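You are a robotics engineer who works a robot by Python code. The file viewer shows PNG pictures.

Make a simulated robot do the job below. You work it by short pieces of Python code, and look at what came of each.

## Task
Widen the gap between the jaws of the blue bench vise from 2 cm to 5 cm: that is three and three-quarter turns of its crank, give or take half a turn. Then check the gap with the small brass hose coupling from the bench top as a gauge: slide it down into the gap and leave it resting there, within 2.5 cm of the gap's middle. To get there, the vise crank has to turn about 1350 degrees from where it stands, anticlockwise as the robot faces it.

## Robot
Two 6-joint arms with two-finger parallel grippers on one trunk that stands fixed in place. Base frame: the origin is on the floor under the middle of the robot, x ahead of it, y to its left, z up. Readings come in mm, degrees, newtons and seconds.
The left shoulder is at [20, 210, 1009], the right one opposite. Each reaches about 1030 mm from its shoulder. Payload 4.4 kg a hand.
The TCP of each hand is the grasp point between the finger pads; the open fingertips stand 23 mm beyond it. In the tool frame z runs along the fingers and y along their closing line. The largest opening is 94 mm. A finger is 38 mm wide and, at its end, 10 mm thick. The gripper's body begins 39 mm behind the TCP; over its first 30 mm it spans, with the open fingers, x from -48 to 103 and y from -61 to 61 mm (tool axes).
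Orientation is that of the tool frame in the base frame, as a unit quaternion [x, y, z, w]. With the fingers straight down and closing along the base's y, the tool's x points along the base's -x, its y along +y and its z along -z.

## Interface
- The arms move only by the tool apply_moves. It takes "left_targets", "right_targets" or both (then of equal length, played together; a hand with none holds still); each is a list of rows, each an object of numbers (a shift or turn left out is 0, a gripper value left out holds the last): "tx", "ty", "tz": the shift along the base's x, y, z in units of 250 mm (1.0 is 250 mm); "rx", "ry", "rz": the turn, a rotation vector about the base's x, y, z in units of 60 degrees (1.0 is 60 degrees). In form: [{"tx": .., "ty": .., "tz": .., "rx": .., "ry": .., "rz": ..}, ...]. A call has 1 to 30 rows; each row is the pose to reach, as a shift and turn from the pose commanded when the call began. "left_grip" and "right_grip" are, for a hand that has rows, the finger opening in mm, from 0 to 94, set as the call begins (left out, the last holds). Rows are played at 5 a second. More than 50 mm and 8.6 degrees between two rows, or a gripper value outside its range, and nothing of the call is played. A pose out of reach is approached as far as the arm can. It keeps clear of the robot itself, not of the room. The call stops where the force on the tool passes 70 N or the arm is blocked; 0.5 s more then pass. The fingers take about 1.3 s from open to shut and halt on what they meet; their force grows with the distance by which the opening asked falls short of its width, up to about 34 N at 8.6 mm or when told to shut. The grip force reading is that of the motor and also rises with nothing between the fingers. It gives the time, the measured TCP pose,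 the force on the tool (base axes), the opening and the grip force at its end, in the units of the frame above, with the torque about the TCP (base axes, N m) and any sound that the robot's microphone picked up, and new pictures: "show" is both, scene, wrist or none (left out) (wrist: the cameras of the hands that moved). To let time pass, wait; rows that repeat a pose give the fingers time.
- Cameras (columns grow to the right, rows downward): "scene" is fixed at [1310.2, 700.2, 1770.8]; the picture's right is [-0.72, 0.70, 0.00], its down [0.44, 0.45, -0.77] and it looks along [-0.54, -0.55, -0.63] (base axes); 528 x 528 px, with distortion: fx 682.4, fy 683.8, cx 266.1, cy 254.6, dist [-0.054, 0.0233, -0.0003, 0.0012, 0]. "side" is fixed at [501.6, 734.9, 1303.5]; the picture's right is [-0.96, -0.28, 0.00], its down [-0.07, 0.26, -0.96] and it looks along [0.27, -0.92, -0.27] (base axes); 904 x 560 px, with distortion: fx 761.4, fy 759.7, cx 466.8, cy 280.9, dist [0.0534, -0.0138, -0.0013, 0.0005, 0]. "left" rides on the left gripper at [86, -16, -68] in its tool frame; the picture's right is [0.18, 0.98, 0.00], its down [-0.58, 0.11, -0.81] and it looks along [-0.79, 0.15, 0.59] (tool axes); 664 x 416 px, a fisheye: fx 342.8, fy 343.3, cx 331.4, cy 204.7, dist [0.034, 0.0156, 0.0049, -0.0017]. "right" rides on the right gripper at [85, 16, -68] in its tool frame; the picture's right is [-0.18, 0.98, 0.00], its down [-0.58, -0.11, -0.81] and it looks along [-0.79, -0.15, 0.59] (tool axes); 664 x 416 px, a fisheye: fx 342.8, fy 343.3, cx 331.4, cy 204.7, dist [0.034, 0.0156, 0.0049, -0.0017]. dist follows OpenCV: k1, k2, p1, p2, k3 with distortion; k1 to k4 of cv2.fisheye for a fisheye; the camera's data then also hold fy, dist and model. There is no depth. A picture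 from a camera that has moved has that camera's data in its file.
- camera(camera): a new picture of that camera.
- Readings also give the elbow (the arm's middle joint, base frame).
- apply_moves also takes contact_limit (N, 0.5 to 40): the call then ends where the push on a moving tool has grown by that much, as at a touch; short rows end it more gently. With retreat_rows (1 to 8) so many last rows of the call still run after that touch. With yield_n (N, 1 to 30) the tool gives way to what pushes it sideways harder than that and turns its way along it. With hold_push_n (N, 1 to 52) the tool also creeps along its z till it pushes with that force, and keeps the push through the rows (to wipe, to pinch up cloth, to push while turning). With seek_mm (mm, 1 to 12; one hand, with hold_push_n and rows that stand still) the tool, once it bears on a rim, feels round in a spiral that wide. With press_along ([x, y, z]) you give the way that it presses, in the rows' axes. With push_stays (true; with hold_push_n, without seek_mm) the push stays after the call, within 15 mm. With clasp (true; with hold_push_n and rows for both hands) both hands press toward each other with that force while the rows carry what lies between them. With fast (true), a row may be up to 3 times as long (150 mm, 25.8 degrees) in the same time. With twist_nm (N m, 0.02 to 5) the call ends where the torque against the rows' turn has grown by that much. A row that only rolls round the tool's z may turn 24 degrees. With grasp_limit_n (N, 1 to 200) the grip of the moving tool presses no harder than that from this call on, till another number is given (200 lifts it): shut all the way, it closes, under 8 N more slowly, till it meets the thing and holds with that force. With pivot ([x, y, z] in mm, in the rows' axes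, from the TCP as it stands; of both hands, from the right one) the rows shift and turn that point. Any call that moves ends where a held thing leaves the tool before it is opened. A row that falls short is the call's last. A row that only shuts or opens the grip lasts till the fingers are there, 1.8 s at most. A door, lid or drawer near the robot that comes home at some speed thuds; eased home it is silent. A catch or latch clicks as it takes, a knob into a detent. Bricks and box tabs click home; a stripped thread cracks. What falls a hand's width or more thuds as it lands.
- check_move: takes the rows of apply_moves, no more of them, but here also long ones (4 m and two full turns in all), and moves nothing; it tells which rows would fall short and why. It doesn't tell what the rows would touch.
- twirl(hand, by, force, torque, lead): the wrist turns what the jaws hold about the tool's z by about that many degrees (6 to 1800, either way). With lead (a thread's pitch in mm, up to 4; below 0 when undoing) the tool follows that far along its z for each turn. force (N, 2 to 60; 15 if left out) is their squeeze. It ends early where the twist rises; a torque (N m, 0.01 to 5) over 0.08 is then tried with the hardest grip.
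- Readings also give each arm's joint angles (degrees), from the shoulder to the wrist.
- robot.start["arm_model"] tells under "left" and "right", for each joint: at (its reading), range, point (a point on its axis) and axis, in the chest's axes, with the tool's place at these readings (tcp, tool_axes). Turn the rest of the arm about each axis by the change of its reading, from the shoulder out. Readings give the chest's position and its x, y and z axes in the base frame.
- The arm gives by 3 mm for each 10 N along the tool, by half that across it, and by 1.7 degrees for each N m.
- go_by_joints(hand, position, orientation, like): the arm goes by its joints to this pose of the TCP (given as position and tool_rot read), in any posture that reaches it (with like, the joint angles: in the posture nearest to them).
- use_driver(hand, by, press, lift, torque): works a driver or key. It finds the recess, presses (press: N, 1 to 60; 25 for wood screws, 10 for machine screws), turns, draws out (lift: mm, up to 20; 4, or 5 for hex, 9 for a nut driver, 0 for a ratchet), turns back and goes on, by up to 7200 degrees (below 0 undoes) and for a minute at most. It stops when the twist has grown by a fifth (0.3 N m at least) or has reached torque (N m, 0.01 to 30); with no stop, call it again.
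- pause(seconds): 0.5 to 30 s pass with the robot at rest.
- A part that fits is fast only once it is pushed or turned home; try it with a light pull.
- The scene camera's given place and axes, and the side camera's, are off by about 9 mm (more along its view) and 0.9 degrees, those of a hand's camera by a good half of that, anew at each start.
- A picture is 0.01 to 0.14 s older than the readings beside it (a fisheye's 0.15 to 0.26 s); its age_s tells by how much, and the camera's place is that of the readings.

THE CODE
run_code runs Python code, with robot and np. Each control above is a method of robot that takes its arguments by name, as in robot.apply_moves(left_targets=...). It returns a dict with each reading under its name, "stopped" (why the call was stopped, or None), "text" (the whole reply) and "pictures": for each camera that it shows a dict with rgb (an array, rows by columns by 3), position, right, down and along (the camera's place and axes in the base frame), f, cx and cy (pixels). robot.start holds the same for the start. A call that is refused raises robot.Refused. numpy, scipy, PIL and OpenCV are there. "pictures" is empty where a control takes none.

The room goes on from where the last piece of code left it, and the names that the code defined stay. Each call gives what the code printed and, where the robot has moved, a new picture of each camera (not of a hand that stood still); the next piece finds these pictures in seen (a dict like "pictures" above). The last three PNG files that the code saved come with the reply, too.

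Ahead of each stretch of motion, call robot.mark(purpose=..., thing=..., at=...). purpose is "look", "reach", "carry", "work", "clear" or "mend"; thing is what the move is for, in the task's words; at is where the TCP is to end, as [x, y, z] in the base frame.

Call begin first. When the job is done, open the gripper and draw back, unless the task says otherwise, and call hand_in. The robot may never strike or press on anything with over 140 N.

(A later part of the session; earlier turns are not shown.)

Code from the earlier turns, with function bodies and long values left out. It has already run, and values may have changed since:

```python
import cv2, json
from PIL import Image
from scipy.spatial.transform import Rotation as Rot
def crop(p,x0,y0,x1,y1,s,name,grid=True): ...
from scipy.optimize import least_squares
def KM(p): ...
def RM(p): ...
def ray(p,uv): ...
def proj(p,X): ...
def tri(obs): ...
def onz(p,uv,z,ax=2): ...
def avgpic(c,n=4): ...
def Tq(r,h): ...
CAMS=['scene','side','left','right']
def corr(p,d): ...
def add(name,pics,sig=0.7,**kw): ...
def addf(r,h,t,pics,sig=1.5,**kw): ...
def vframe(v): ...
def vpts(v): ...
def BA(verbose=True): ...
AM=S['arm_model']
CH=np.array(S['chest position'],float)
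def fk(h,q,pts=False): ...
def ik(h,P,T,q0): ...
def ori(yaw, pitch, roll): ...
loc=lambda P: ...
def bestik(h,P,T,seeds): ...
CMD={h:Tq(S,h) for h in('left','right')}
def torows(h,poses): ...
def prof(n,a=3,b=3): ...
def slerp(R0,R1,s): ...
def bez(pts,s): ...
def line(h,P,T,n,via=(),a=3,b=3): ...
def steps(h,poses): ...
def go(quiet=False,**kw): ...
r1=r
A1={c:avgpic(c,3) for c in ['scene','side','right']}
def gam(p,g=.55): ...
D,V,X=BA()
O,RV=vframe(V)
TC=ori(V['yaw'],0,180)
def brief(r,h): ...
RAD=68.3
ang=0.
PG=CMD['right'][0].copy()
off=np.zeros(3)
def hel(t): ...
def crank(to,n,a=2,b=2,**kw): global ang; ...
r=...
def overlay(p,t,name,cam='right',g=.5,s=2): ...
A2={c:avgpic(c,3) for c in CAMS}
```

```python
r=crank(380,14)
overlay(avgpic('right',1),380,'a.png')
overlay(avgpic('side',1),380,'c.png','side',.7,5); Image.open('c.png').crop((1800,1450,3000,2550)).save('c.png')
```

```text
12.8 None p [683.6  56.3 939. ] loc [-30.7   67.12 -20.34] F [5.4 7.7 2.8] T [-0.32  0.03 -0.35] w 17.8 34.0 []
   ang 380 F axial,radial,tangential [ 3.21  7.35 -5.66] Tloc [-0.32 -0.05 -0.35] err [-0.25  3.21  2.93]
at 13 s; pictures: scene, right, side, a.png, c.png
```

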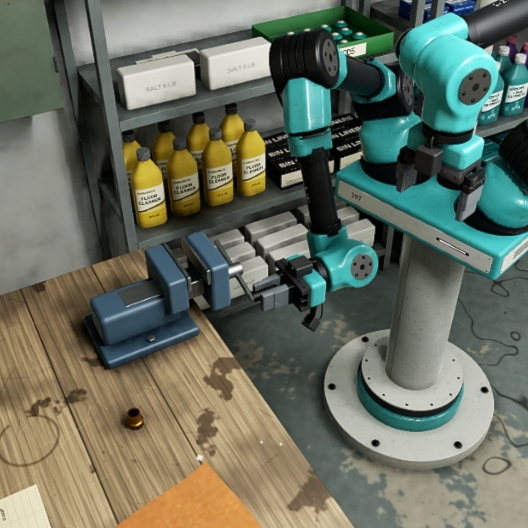

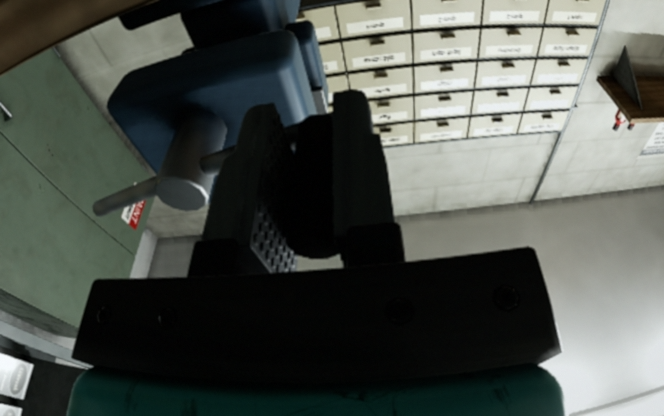

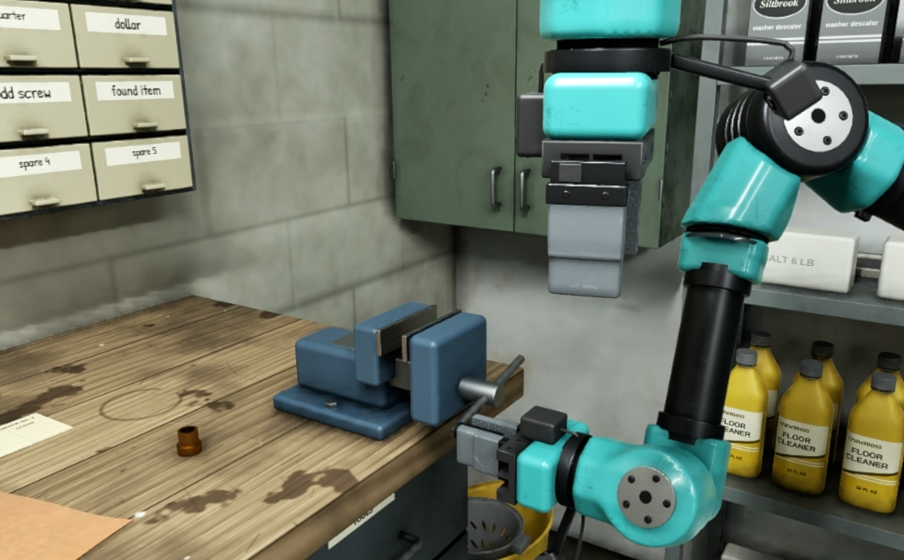

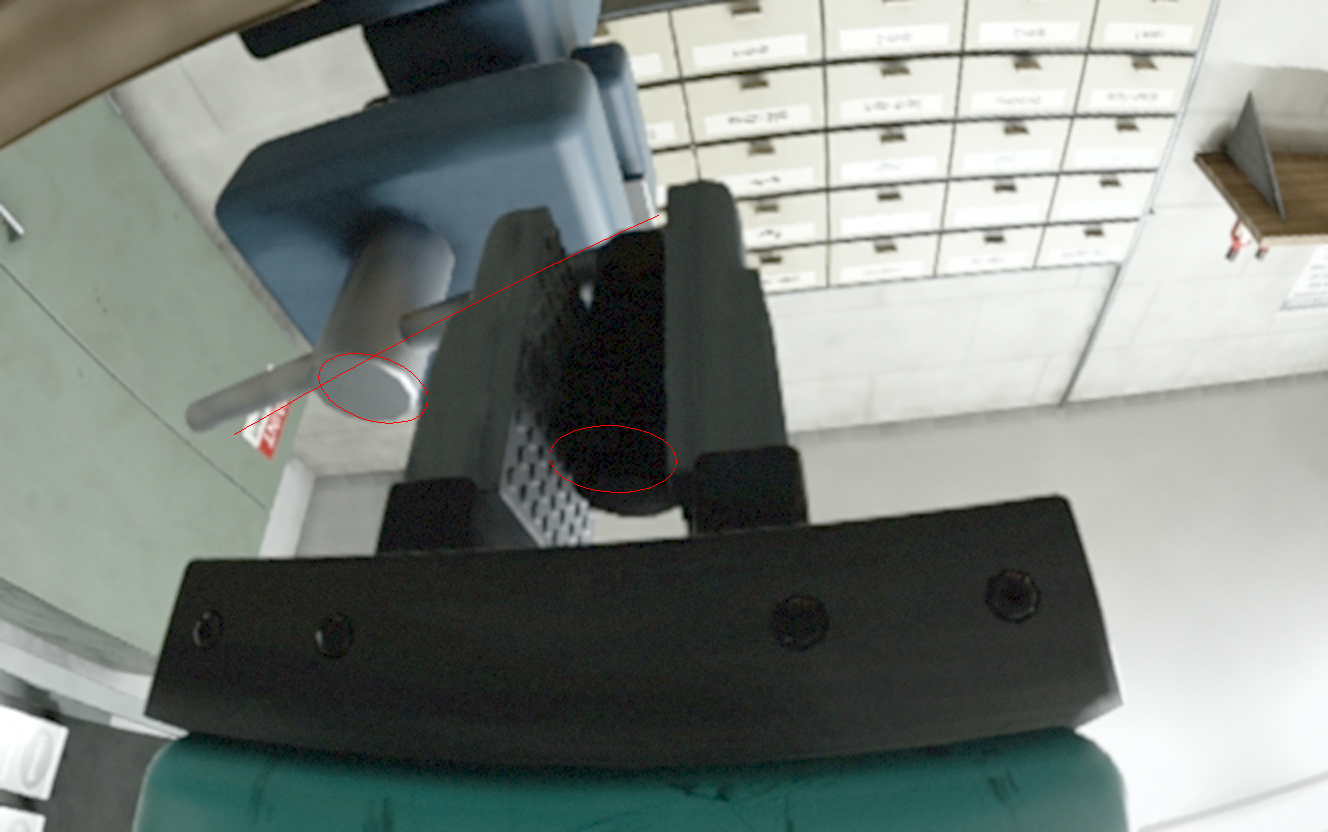

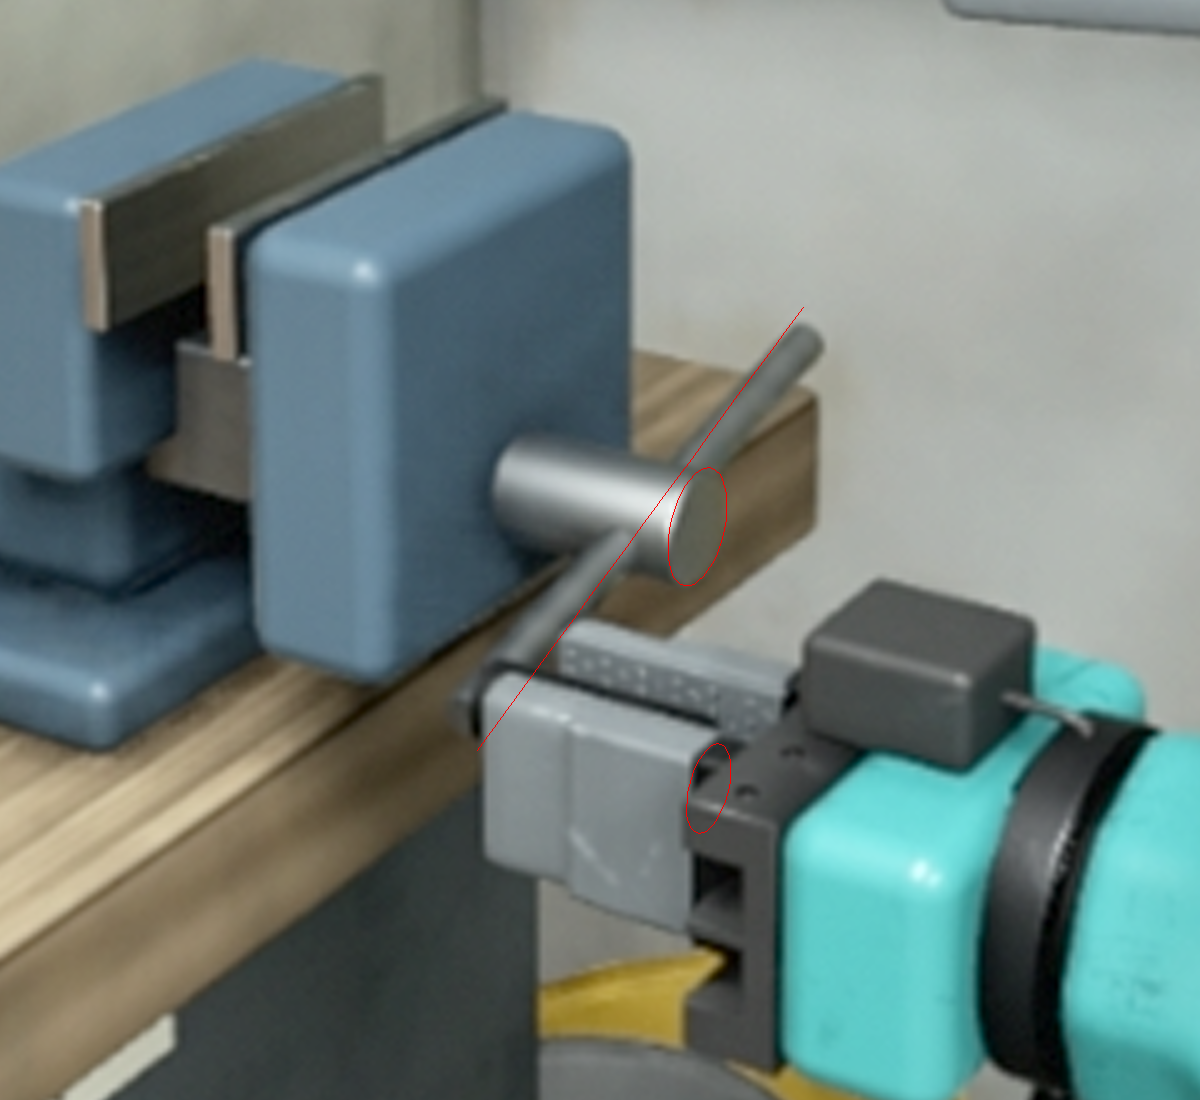

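```python
r=crank(850,30)
if not r['stopped'] and np.linalg.norm(r['right_ft_force'])<20 and r['right_grip_width']>16.5:
    r=crank(1351,30)
overlay(avgpic('side',2),ang,'c.png','side',.7,5); Image.open('c.png').crop((1700,1350,3000,2450)).save('c.png')
```

```text
19.2 None p [644.6 -45.8 908.4] loc [-41.72 -41.62 -50.94] F [ 1.9  4.1 -0.9] T [-0.13  0.15  0.29] w 17.8 33.8 []
   ang 850 F axial,radial,tangential [ 0.77 -2.17 -3.99] Tloc [-0.16  0.11  0.29] err [-0.84  2.55  1.29]
25.5 None p [ 644.8   -2.1 1031.4] loc [-52.93   0.62  72.06] F [-2.2 -4.1  7.9] T [-0.2   0.01 -0.18] w 17.9 33.9 []
   ang 1351 F axial,radial,tangential [-1.05  7.82 -4.67] Tloc [-0.2  -0.04 -0.18] err [-0.9  -0.3   3.68]
at 26 s; pictures: scene, right, side, c.png
```

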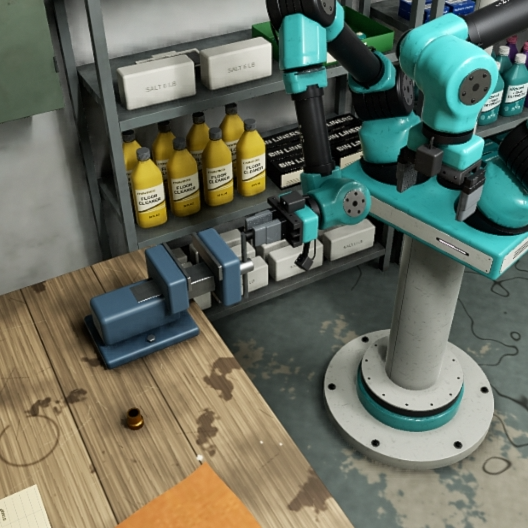

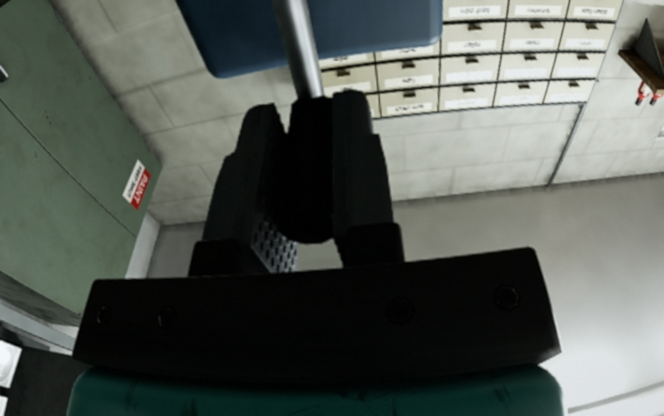

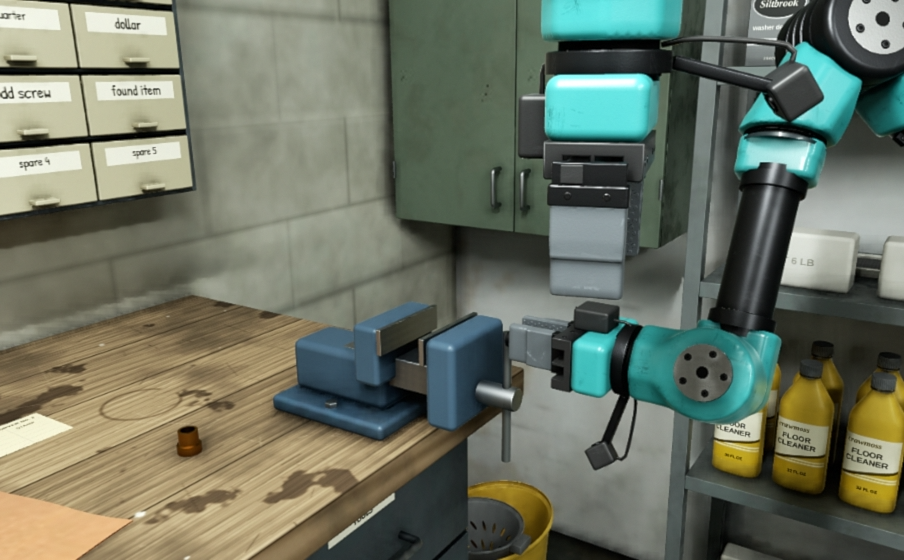

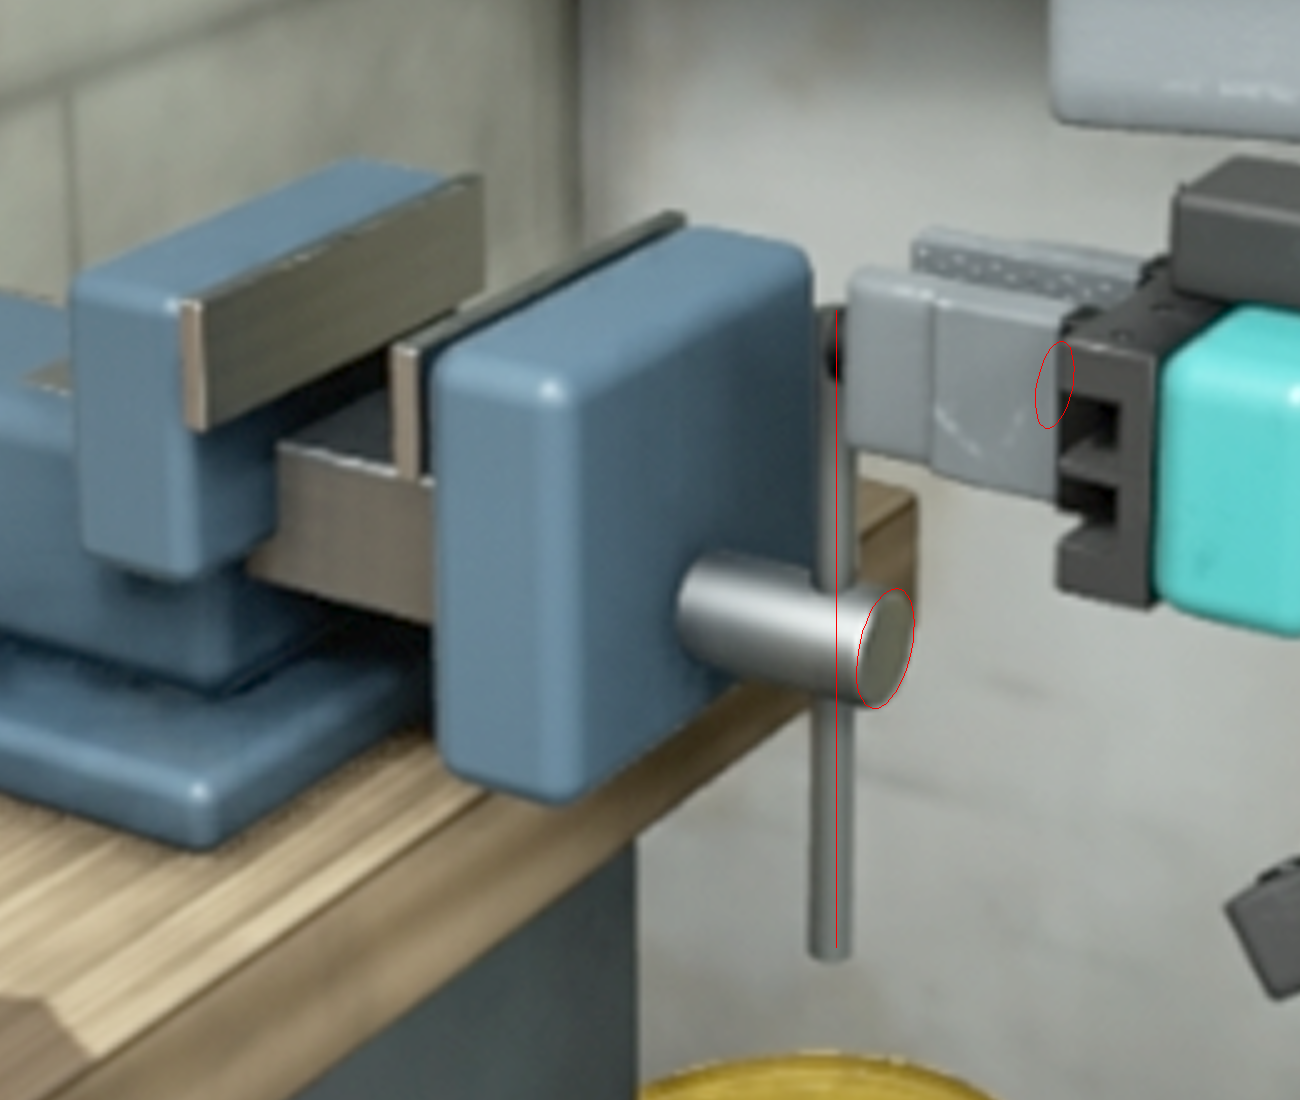

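```python
A3={c:avgpic(c,4) for c in CAMS}; C3={c:corr(A3[c],D[c]) for c in CAMS}
crop(gam(A3['side'],.7),360,295,490,405,8,'a.png')
crop(gam(A3['scene'],.7),145,220,255,320,10,'b.png')
crop(gam(A3['left'],.7),0,100,130,210,8,'c.png')
```

```text
at 26 s; pictures: a.png, b.png, c.png
```

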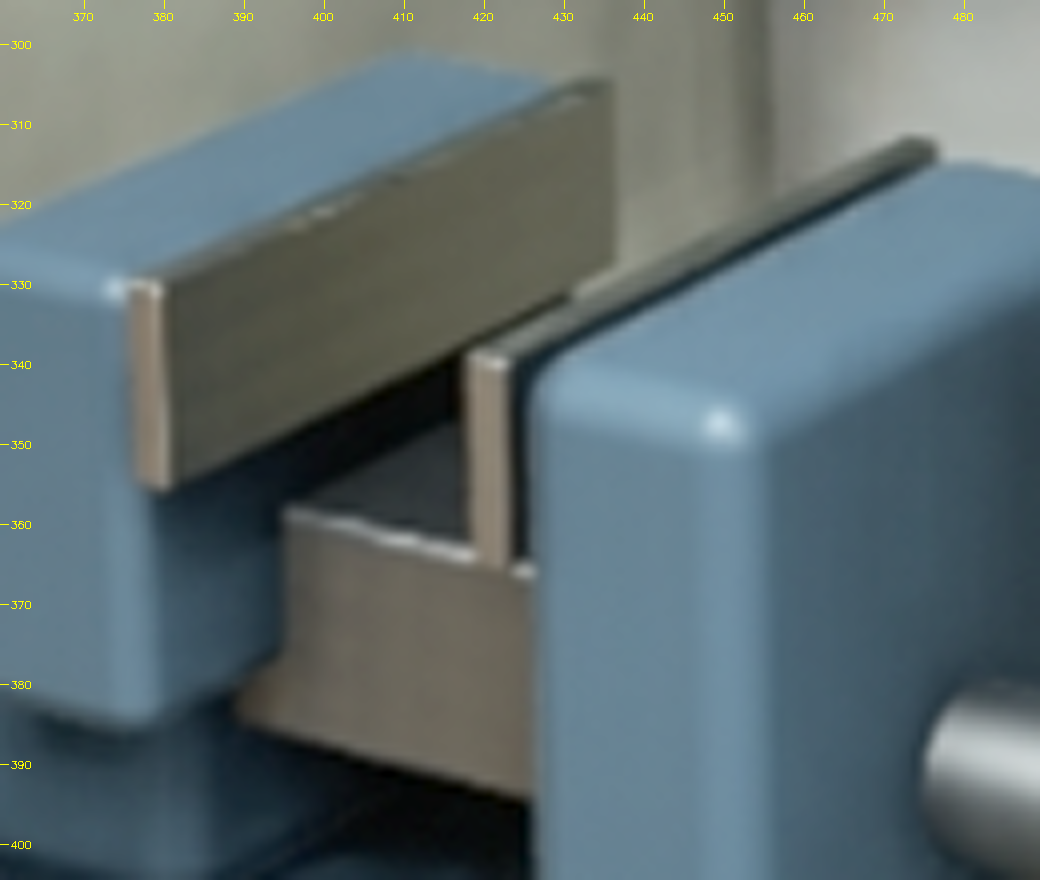

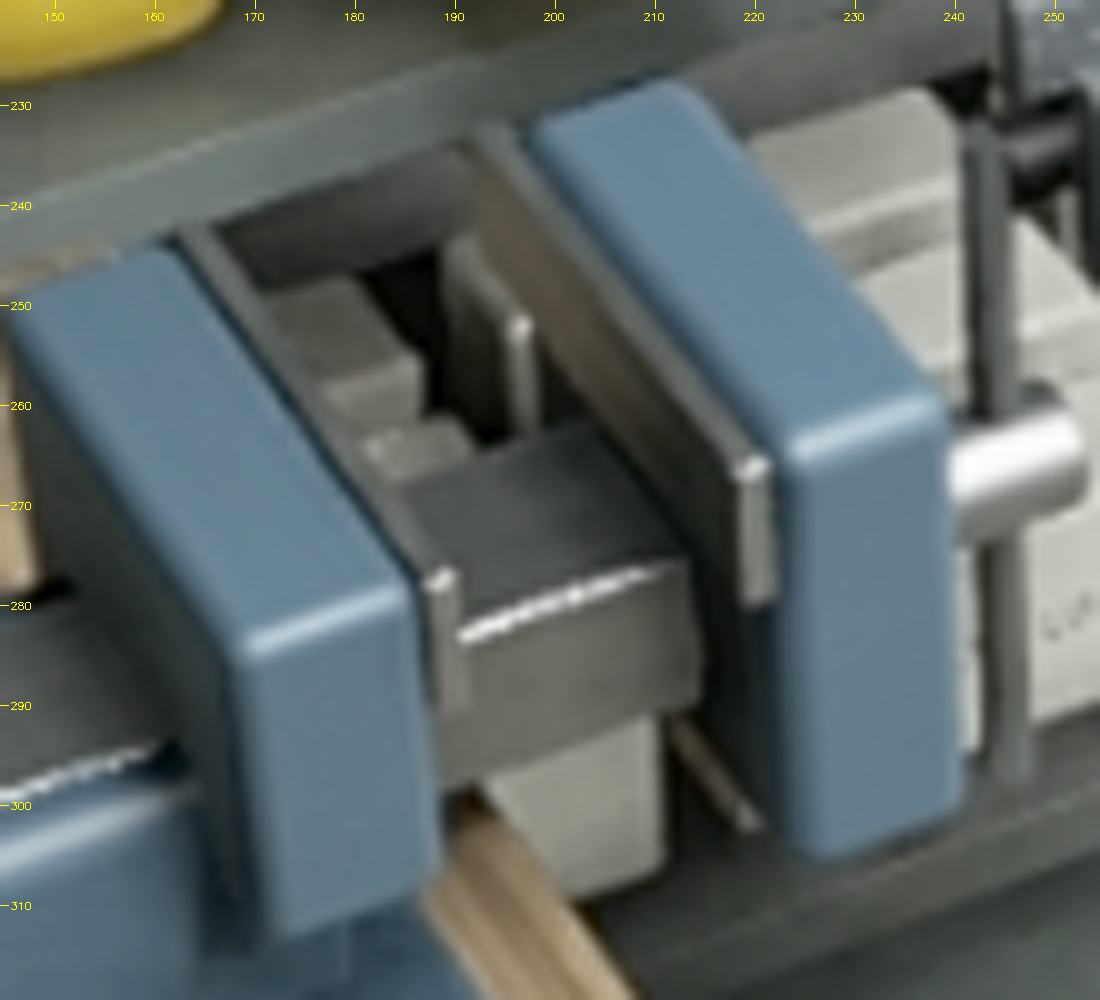

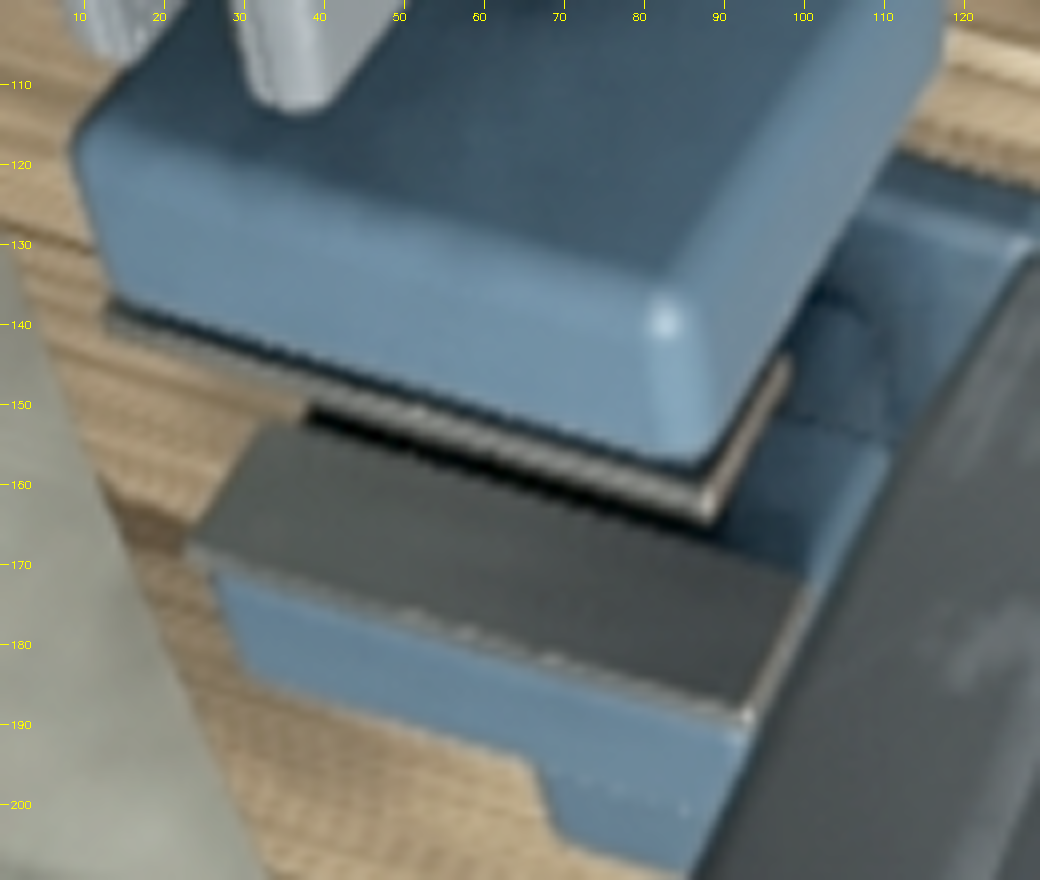

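```python
def T3(C,**kw):
    P,e=tri([(C[c],uv) for c,uv in kw.items()]); return P,loc(P),e
print('mj near',*T3(C3,side=(417.7,338.5),scene=(218.1,266),left=(88,164.7)))
print('mj far',*T3(C3,side=(473,311.3),scene=(191,232.5),left=(12.5,140.5)))
print('fj near',*T3(C3,side=(379.9,330),scene=(190.2,276.5),left=(93,187.8)))
print('fj far',*T3(C3,side=(436.2,304.7),scene=(165,242),left=(22.7,166.5)))
# slide's near top edge: line along a
def fitline(obs,x0):
    def f(x):
        out=[]
        for c,uv in obs:
            o,d=ray(C3[c],uv); n=np.cross(d,RV[:,0]); n/=np.linalg.norm(n); out.append(n@(O+RV@np.array([0,*x])-o))
        return out
    s=least_squares(f,x0); return s.x,s.fun
e,fun=fitline([('side',(396,358.3)),('side',(425,365.5)),('scene',(191.5,282.7)),('scene',(208,276.4))],[20,20]); print(e,fun,O[2]+e[1])
ZS=O[2]+e[1]
print('far edge',loc(onz(C3['scene'],(185,267.7),ZS)),loc(onz(C3['scene'],(202,261.7),ZS)))
# coupling size
pc=X['p_coup']; o=C3['side']['position']; 
def wid(c,u0,u1,P):
    o,d0=ray(C3[c],u0); _,d1=ray(C3[c],u1); return np.linalg.norm(d0-d1)*np.linalg.norm(P-o)
print('top dia',wid('side',(177.4,434),(197.8,432),pc),'base',wid('side',(176.3,449),(201.5,446.5),pc))
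im=cv2.resize(A3['side']['rgb'],None,fx=14,fy=14,interpolation=cv2.INTER_CUBIC)
th=np.linspace(0,2*np.pi,40)
for rad,z in((11.3,pc[2]),(13.8,V['zb']),(13.8,V['zb']+11)):
    uv=(proj(C3['side'],np.c_[pc[0]+rad*np.cos(th),pc[1]+rad*np.sin(th),z+0*th])+.5)*14; cv2.polylines(im,[uv.astype(np.int32)],False,(0,255,0),1)
Image.fromarray(im[410*14:470*14,160*14:220*14]).save('a.png')
for pit in(30,33,36):
  for yaw in (-7,-2,4,10):
    T=ori(yaw,pit,0); P=np.array([pc[0],pc[1],919.])-T@np.array([-13,0,15])
    print(pit,yaw,P,*ik('left',P,T,[-10,80,0,30,-50,20,-140]), '|', *ik('left',P+[-165,-15,0],T,[-10,60,0,80,-100,20,-100]))
```

```text
mj near [ 766.83   21.08 1029.9 ] [58.84 54.82 70.56] [1.06 0.69 0.57]
mj far [ 737.63  -85.26 1028.18] [ 58.37 -55.46  68.84] [0.3  0.6  0.33]
fj near [ 815.59    7.52 1028.93] [109.45  54.45  69.59] [0.12 0.51 0.6 ]
fj far [ 786.99  -97.15 1028.22] [109.13 -54.06  68.88] [0.55 0.97 0.56]
[20.06 24.02] [-0.21  0.21  0.21 -0.21] 983.3550023348954
far edge [ 89.18 -21.7   24.02] [ 55.98 -21.56  24.02]
top dia 20.46272190764711 base 25.211169033270032
30 -7 [1002.23   90.97  937.76] [  -6.4    74.81    0.     46.99  -95.42    9.71 -102.02] 3.4643536724525987e-12 | [  -4.02   54.13    0.     90.09 -161.5    24.67  -35.66] 1.6806182920173539e-12
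30 -2 [1002.19   90.41  937.76] [ -7.08  75.35   0.    46.45 -98.11  14.55 -96.55] 4.1391982706514325e-13 | [  -5.51   54.47    0.     91.5  -152.54   29.28  -40.1 ] 3.8358103543240265e-13
30 4 [1002.2    89.73  937.76] [ -8.23  76.53   0.    44.72 -96.98  20.63 -94.25] 2.209285585025073e-12 | [  -7.33   55.09    0.     92.28 -143.51   34.47  -43.54] 2.9168613031318956e-13
30 10 [1002.28   89.06  937.76] [ -9.53  78.44   0.    41.36 -93.75  26.79 -94.23] 7.376122602523822e-13 | [  -9.14   55.92    0.     92.24 -135.53   39.37  -45.83] 4.85554585080025e-13
33 -7 [1003.22   90.85  938.07] [  -9.23   76.62    0.     40.82  -63.1    14.49 -133.05] 1.372693972189403e-13 | [  -4.51   53.92    0.     89.89 -155.43   22.05  -41.03] 6.334983609648981e-13
33 -2 [1003.18   90.37  938.07] [  -9.07   76.77    0.     41.92  -76.     17.36 -117.67] 2.8261747497496266e-13 | [  -6.01   54.25    0.     91.17 -146.81   26.74  -45.04] 2.676081874740117e-13
33 4 [1003.19   89.8   938.07] [  -9.71   78.      0.     40.18  -80.56   22.62 -109.96] 4.708027359778222e-13 | [  -7.82   54.85    0.     91.81 -138.18   32.    -48.02] 3.7866685598996887e-13
33 10 [1003.26   89.23  938.07] [ -10.73   80.31    0.     35.83  -79.98   28.63 -107.59] 1.1366628746861092e-12 | [  -9.59   55.66    0.     91.67 -130.57   36.96  -49.91] 2.3025974412208635e-13
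36 -7 [1004.22   90.73  938.33] [ -10.87   80.66    0.     28.3   -40.32   23.55 -155.79] 4.715756744322076e-13 | [  -5.13   53.78    0.     89.77 -147.9    19.84  -47.77] 3.7544877805041277e-13
36 -2 [1004.18   90.34  938.33] [ -10.85   80.04    0.     31.97  -54.     23.63 -139.43] 3.263681185785596e-13 | [  -6.62   54.09    0.     90.83 -139.97   24.54  -51.01] 4.649943544465011e-13
36 4 [1004.19   89.87  938.33] [ -11.25   81.33    0.     30.63  -61.97   27.47 -128.51] 8.957151021272626e-13 | [  -8.38   54.69    0.     91.27 -131.99   29.82  -53.29] 4.0667798182992185e-13
36 10 [1004.25   89.4   938.33] [ -12.17   85.59    0.     21.97  -61.77   34.03 -126.67] 1.0136463461817136 | [ -10.1    55.49    0.     90.98 -124.92   34.82  -54.64] 5.047075598555446e-13
at 26 s; pictures: a.png
```

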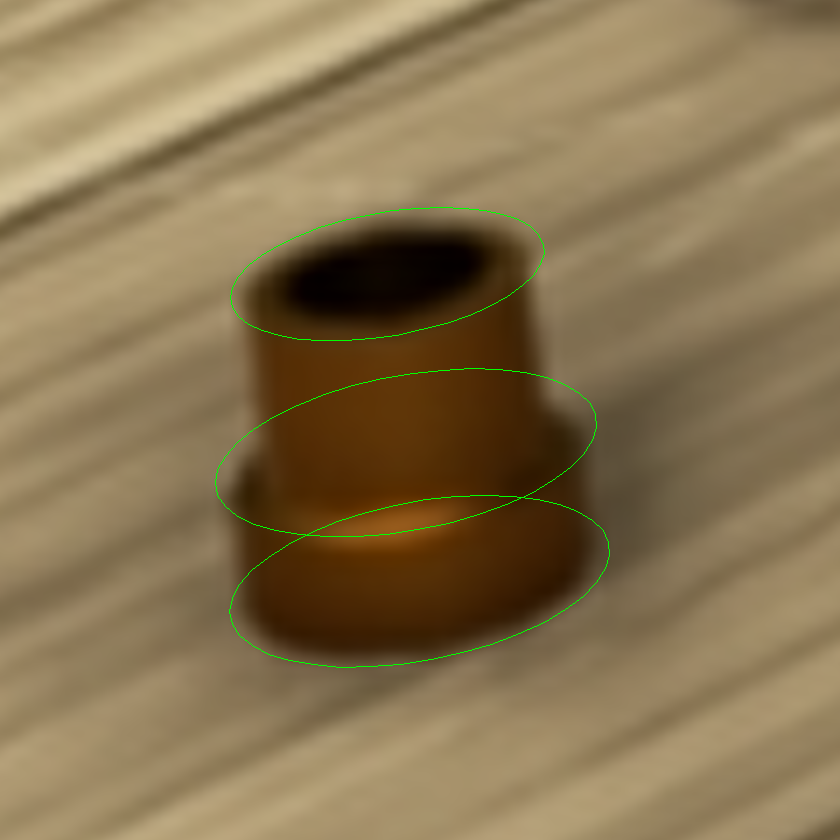

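```python
def links(h,q):
    m=AM[h]; R=np.eye(3); t=np.zeros(3); pts=[];axs=[]
    for i in range(7):
        ax=np.array(m['axis'][i]); p=np.array(m['point'][i]); pts.append(R@p+t+CH); axs.append(R@ax)
        if np.linalg.norm(ax)<.5: continue
        Ri=Rot.from_rotvec(ax/np.linalg.norm(ax)*np.radians(q[i]-m['at'][i])).as_matrix(); t=t+R@(p-Ri@p); R=R@Ri
    P,T=fk(h,q); W=pts[5]; Fe=pts[4]+axs[4]*((W-pts[4])@axs[4]); u=(W-Fe)/np.linalg.norm(W-Fe); f=(Fe-pts[4])/np.linalg.norm(Fe-pts[4])
    return [(pts[4],Fe-60*f,32),(Fe-65*f,Fe,40),(Fe-42*u,W+48*u,52),(W,P-95*T[:,2],42)]
def cylpts(a,b,rad,n=24,m=6):
    d=(b-a)/np.linalg.norm(b-a); e=np.cross(d,[.3,.5,.8]); e/=np.linalg.norm(e); g=np.cross(d,e); th=np.linspace(0,2*np.pi,n)
    return [a+(b-a)*s+rad*(np.outer(np.cos(th),e)+np.outer(np.sin(th),g)) for s in np.linspace(0,1,m)]
def drawarm(p,cam,hq,name,box,s=3):
    c=corr(p,D[cam]); im=cv2.resize(p['rgb'],None,fx=s,fy=s,interpolation=cv2.INTER_CUBIC)
    for h,q in hq:
        for a,b,rad in links(h,q):
            for ring in cylpts(a,b,rad,m=2): cv2.polylines(im,[((proj(c,ring)+.5)*s).astype(np.int32)],False,(255,0,0),1)
    Image.fromarray(im).crop([k*s for k in box]).save(name)
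drawarm(A3['scene'],'scene',[('right',r['right_joint angles']),('left',r['left_joint angles'])],'a.png',(240,0,528,290),4)
drawarm(A3['side'],'side',[('right',r['right_joint angles'])],'b.png',(500,120,880,480))
drawarm(A1['scene'],'scene',[('right',r1['right_joint angles'])],'c.png',(240,100,440,330),4)
```

```text
at 26 s; pictures: a.png, b.png, c.png
```

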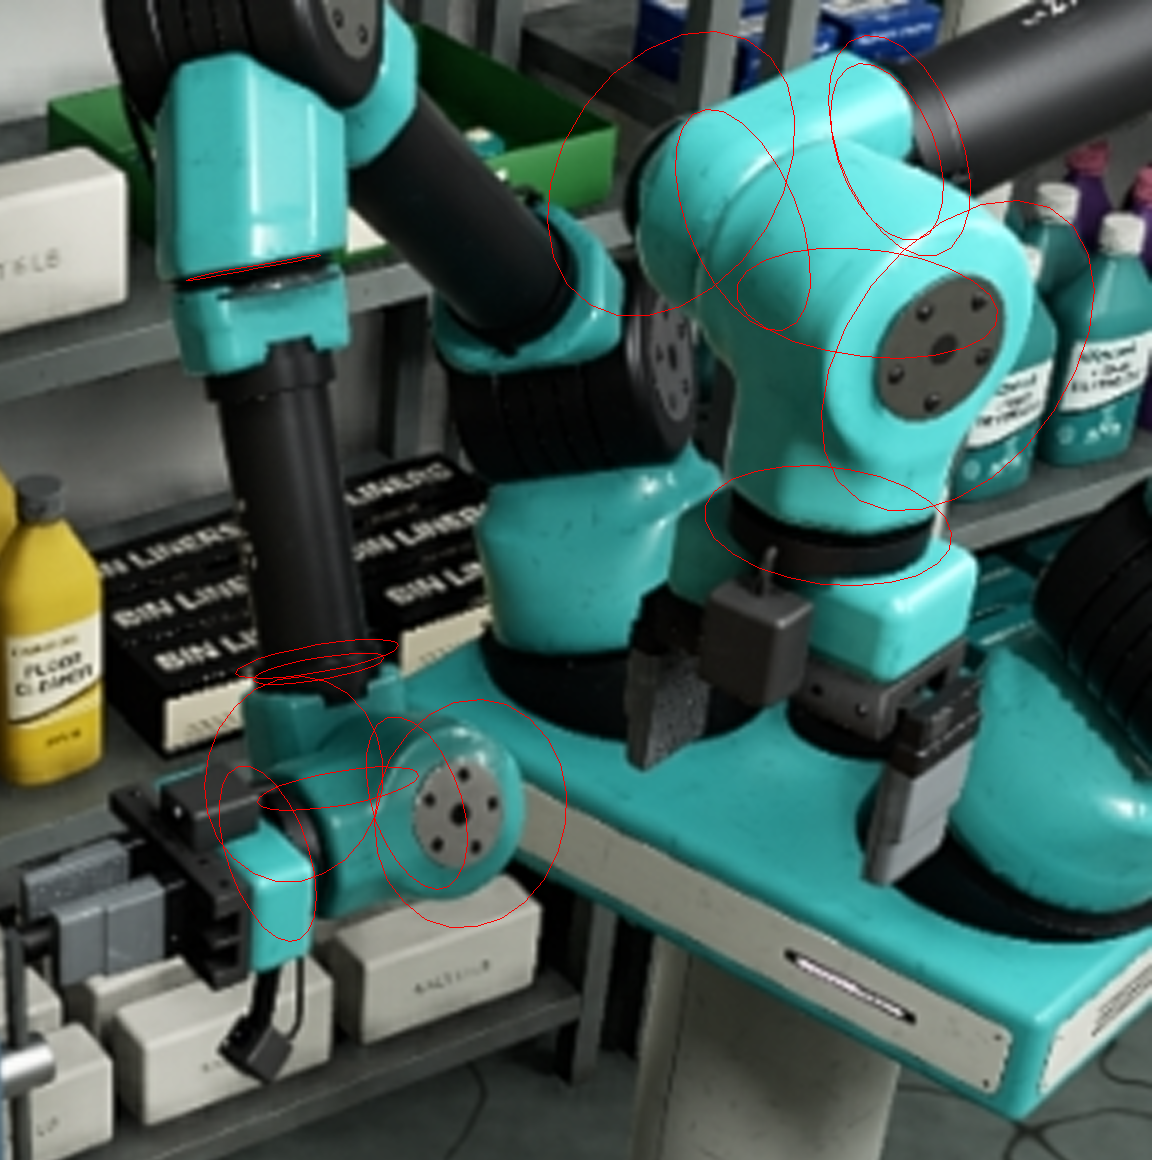

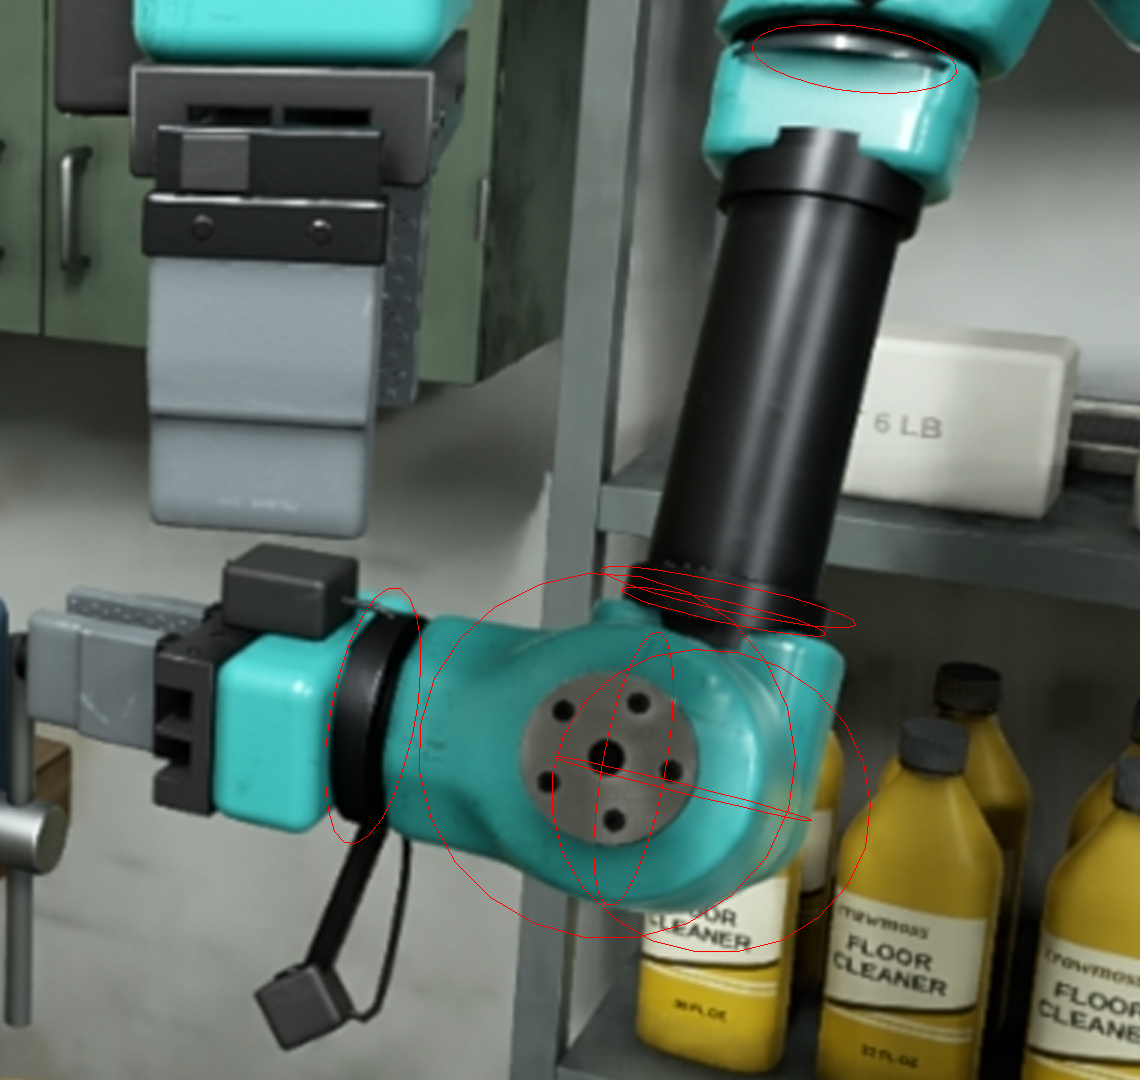

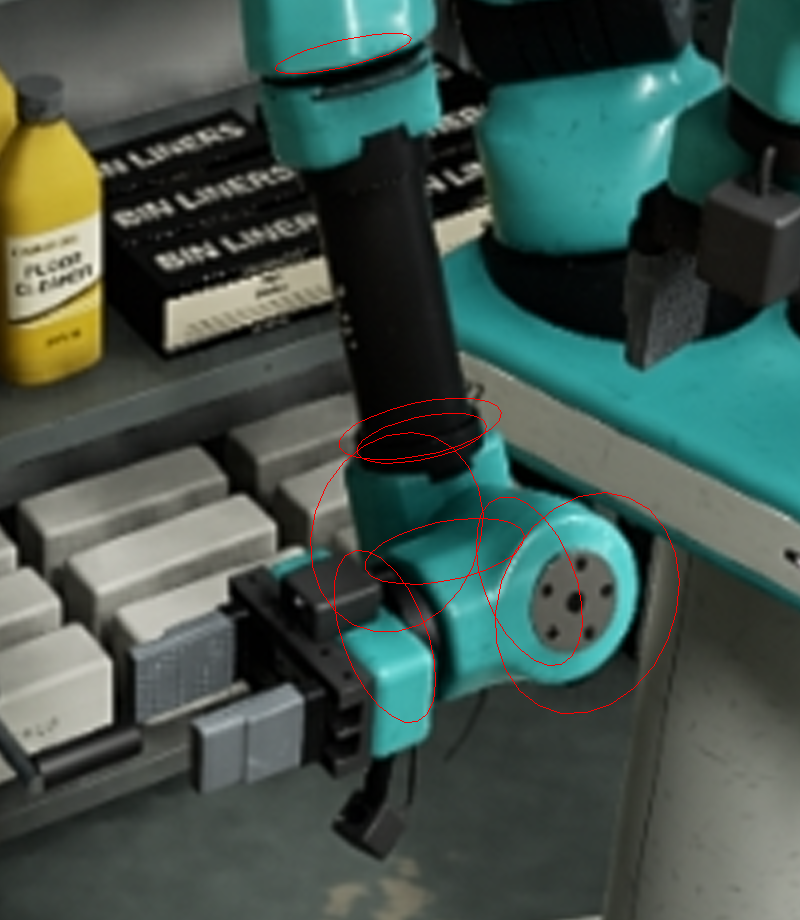

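```python
BOX={'mj':([20,-55,-32],[59,55,70]),'fj':([109,-55,5],[147,55,70]),'body':([109,-36,-45],[260,36,26]),'base':([106,-60,-61],[272,60,-40]),'crank':([-70,-13,-76],[20,13,78]),'slide':([59,-21,-10],[109,21,24]),'bench':([75,-220,-200],[800,1500,-60.4])}
def boxpts(lo,hi,n=5):
    g=np.meshgrid(*[np.linspace(a,b,n) for a,b in zip(lo,hi)]); return np.c_[g[0].ravel(),g[1].ravel(),g[2].ravel()]
HB=np.vstack([boxpts([-27,-52,-100],[27,52,-39]),boxpts([-48,-20,-78],[-27,20,-44],3),boxpts([70,-36,-100],[115,20,-52],3)])
def armpts(h,q):
    out=[]
    for k,(a,b,rad) in enumerate(links(h,q)): out+=cylpts(a,b,44 if k==2 else rad,m=10 if k==0 else 6)
    return np.vstack(out)
def clear(pts):
    L=(pts-O)@RV; d={}
    for k,(lo,hi) in BOX.items():
        e=np.maximum(np.array(lo)-L,L-np.array(hi)); d[k]=(np.linalg.norm(np.maximum(e,0),axis=1)+np.minimum(e.max(1),0)).min()
    return round(min(v for k,v in d.items() if k!='bench')),round(d['bench'])
def clr(h,q):
    P,T=fk(h,q); return clear(armpts(h,q)),clear(P+HB@T.T)
def pickpose(c,yaw,pit,zc=910.5):
    T=ori(yaw,pit,0); hd=np.array([np.cos(np.radians(yaw)),np.sin(np.radians(yaw)),0])
    return np.array([c[0],c[1],zc])+5*hd-T@np.array([-19,0,23]),T
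for name,seed in(('A',[-10,80,0,30,-60,20,-130]),('B',[-10,80,0,30,10,20,150]),('C',[-15,80,0,30,120,-20,40]),('D',[-15,80,0,30,-150,-20,-40])):
  for pit in(25,30,35):
    for yaw in (-30,-22,-15,-7,0,8):
        P,T=pickpose(pc,yaw,pit); q,e=ik('left',P,T,seed)
        if e<.1: print(name,pit,yaw,q,clr('left',q))
```

```text
A 25 -30 [  -0.17   77.02    0.     39.71 -116.68  -18.14  -94.07] ((116, -7), (89, 14))
A 25 -22 [  -4.51   74.27    0.     47.84  -80.65   -6.24 -124.86] ((55, 0), (80, 14))
A 25 -7 [  -2.98   74.57    0.     46.64 -136.44    7.34  -63.09] ((47, -4), (66, 14))
A 25 0 [  -5.11   74.96    0.     48.16 -124.33   15.82  -70.84] ((35, -6), (57, 14))
A 25 8 [  -7.33   76.56    0.     46.55 -114.56   24.41  -75.82] ((19, -7), (49, 14))
A 30 -22 [   0.13   79.34    0.     28.88 -155.81  -19.25  -51.56] ((84, 19), (81, 20))
A 30 -15 [  -9.72   77.41    0.     34.86  -28.28   12.52 -171.72] ((13, 51), (74, 20))
A 30 -7 [  -6.62   75.06    0.     46.37  -93.06    9.86 -104.29] ((32, 9), (67, 20))
A 30 0 [ -7.56  75.93   0.    45.38 -96.67  16.62 -96.84] ((21, 9), (62, 20))
A 30 8 [ -9.17  77.99   0.    41.96 -93.96  24.76 -95.13] ((4, 9), (55, 20))
A 35 -7 [ -10.7    80.3     0.     29.67  -42.8    21.79 -153.35] ((-1, 60), (69, 26))
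A 35 0 [ -10.65   79.94    0.     33.34  -60.99   23.22 -131.54] ((-15, 38), (64, 26))
A 35 8 [ -11.6    83.44    0.     26.92  -65.17   30.51 -123.89] ((-15, 33), (60, 26))
B 25 -22 [ -8.51  78.3    0.    27.04  10.08  15.82 146.91] ((30, 41), (80, 14))
B 25 8 [ -6.85  81.4    0.    17.18 120.97 -25.46  43.72] ((-1, 41), (49, 14))
B 30 -22 [ -9.06  82.     0.    18.44   0.7   25.08 156.17] ((28, 51), (81, 20))
C 25 -7 [ -2.06  77.33   0.    29.04 155.86 -10.36   3.62] ((54, 41), (66, 14))
C 25 0 [ -4.55  78.68   0.    23.5  132.69 -17.12  29.57] ((23, 41), (57, 14))
C 25 8 [ -6.85  81.4    0.    17.18 120.97 -25.46  43.72] ((-1, 41), (49, 14))
C 30 -7 [ -2.28  79.98   0.    21.88 161.53 -19.66  -2.18] ((55, 51), (67, 20))
C 30 0 [ -4.11  81.81   0.    16.13 146.15 -24.73  15.82] ((37, 51), (62, 20))
D 25 -30 [  -0.17   77.02    0.     39.71 -116.68  -18.14  -94.07] ((116, -7), (89, 14))
D 25 -22 [  -4.51   74.27    0.     47.84  -80.65   -6.24 -124.86] ((55, 0), (80, 14))
D 25 -7 [  -2.98   74.57    0.     46.64 -136.44    7.34  -63.09] ((47, -4), (66, 14))
D 25 0 [  -5.11   74.96    0.     48.16 -124.33   15.82  -70.84] ((35, -6), (57, 14))
D 25 8 [  -7.33   76.56    0.     46.55 -114.56   24.41  -75.82] ((19, -7), (49, 14))
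D 30 -22 [   0.13   79.34    0.     28.88 -155.81  -19.25  -51.56] ((84, 19), (81, 20))
D 30 0 [ -7.56  75.93   0.    45.38 -96.67  16.62 -96.84] ((21, 9), (62, 20))
D 30 8 [ -9.17  77.99   0.    41.96 -93.96  24.76 -95.13] ((4, 9), (55, 20))
D 35 0 [ -10.65   79.94    0.     33.34  -60.99   23.22 -131.54] ((-15, 38), (64, 26))
D 35 8 [ -11.6    83.44    0.     26.92  -65.17   30.51 -123.89] ((-15, 33), (60, 26))
at 26 s; pictures: none, as the robot has not moved
```

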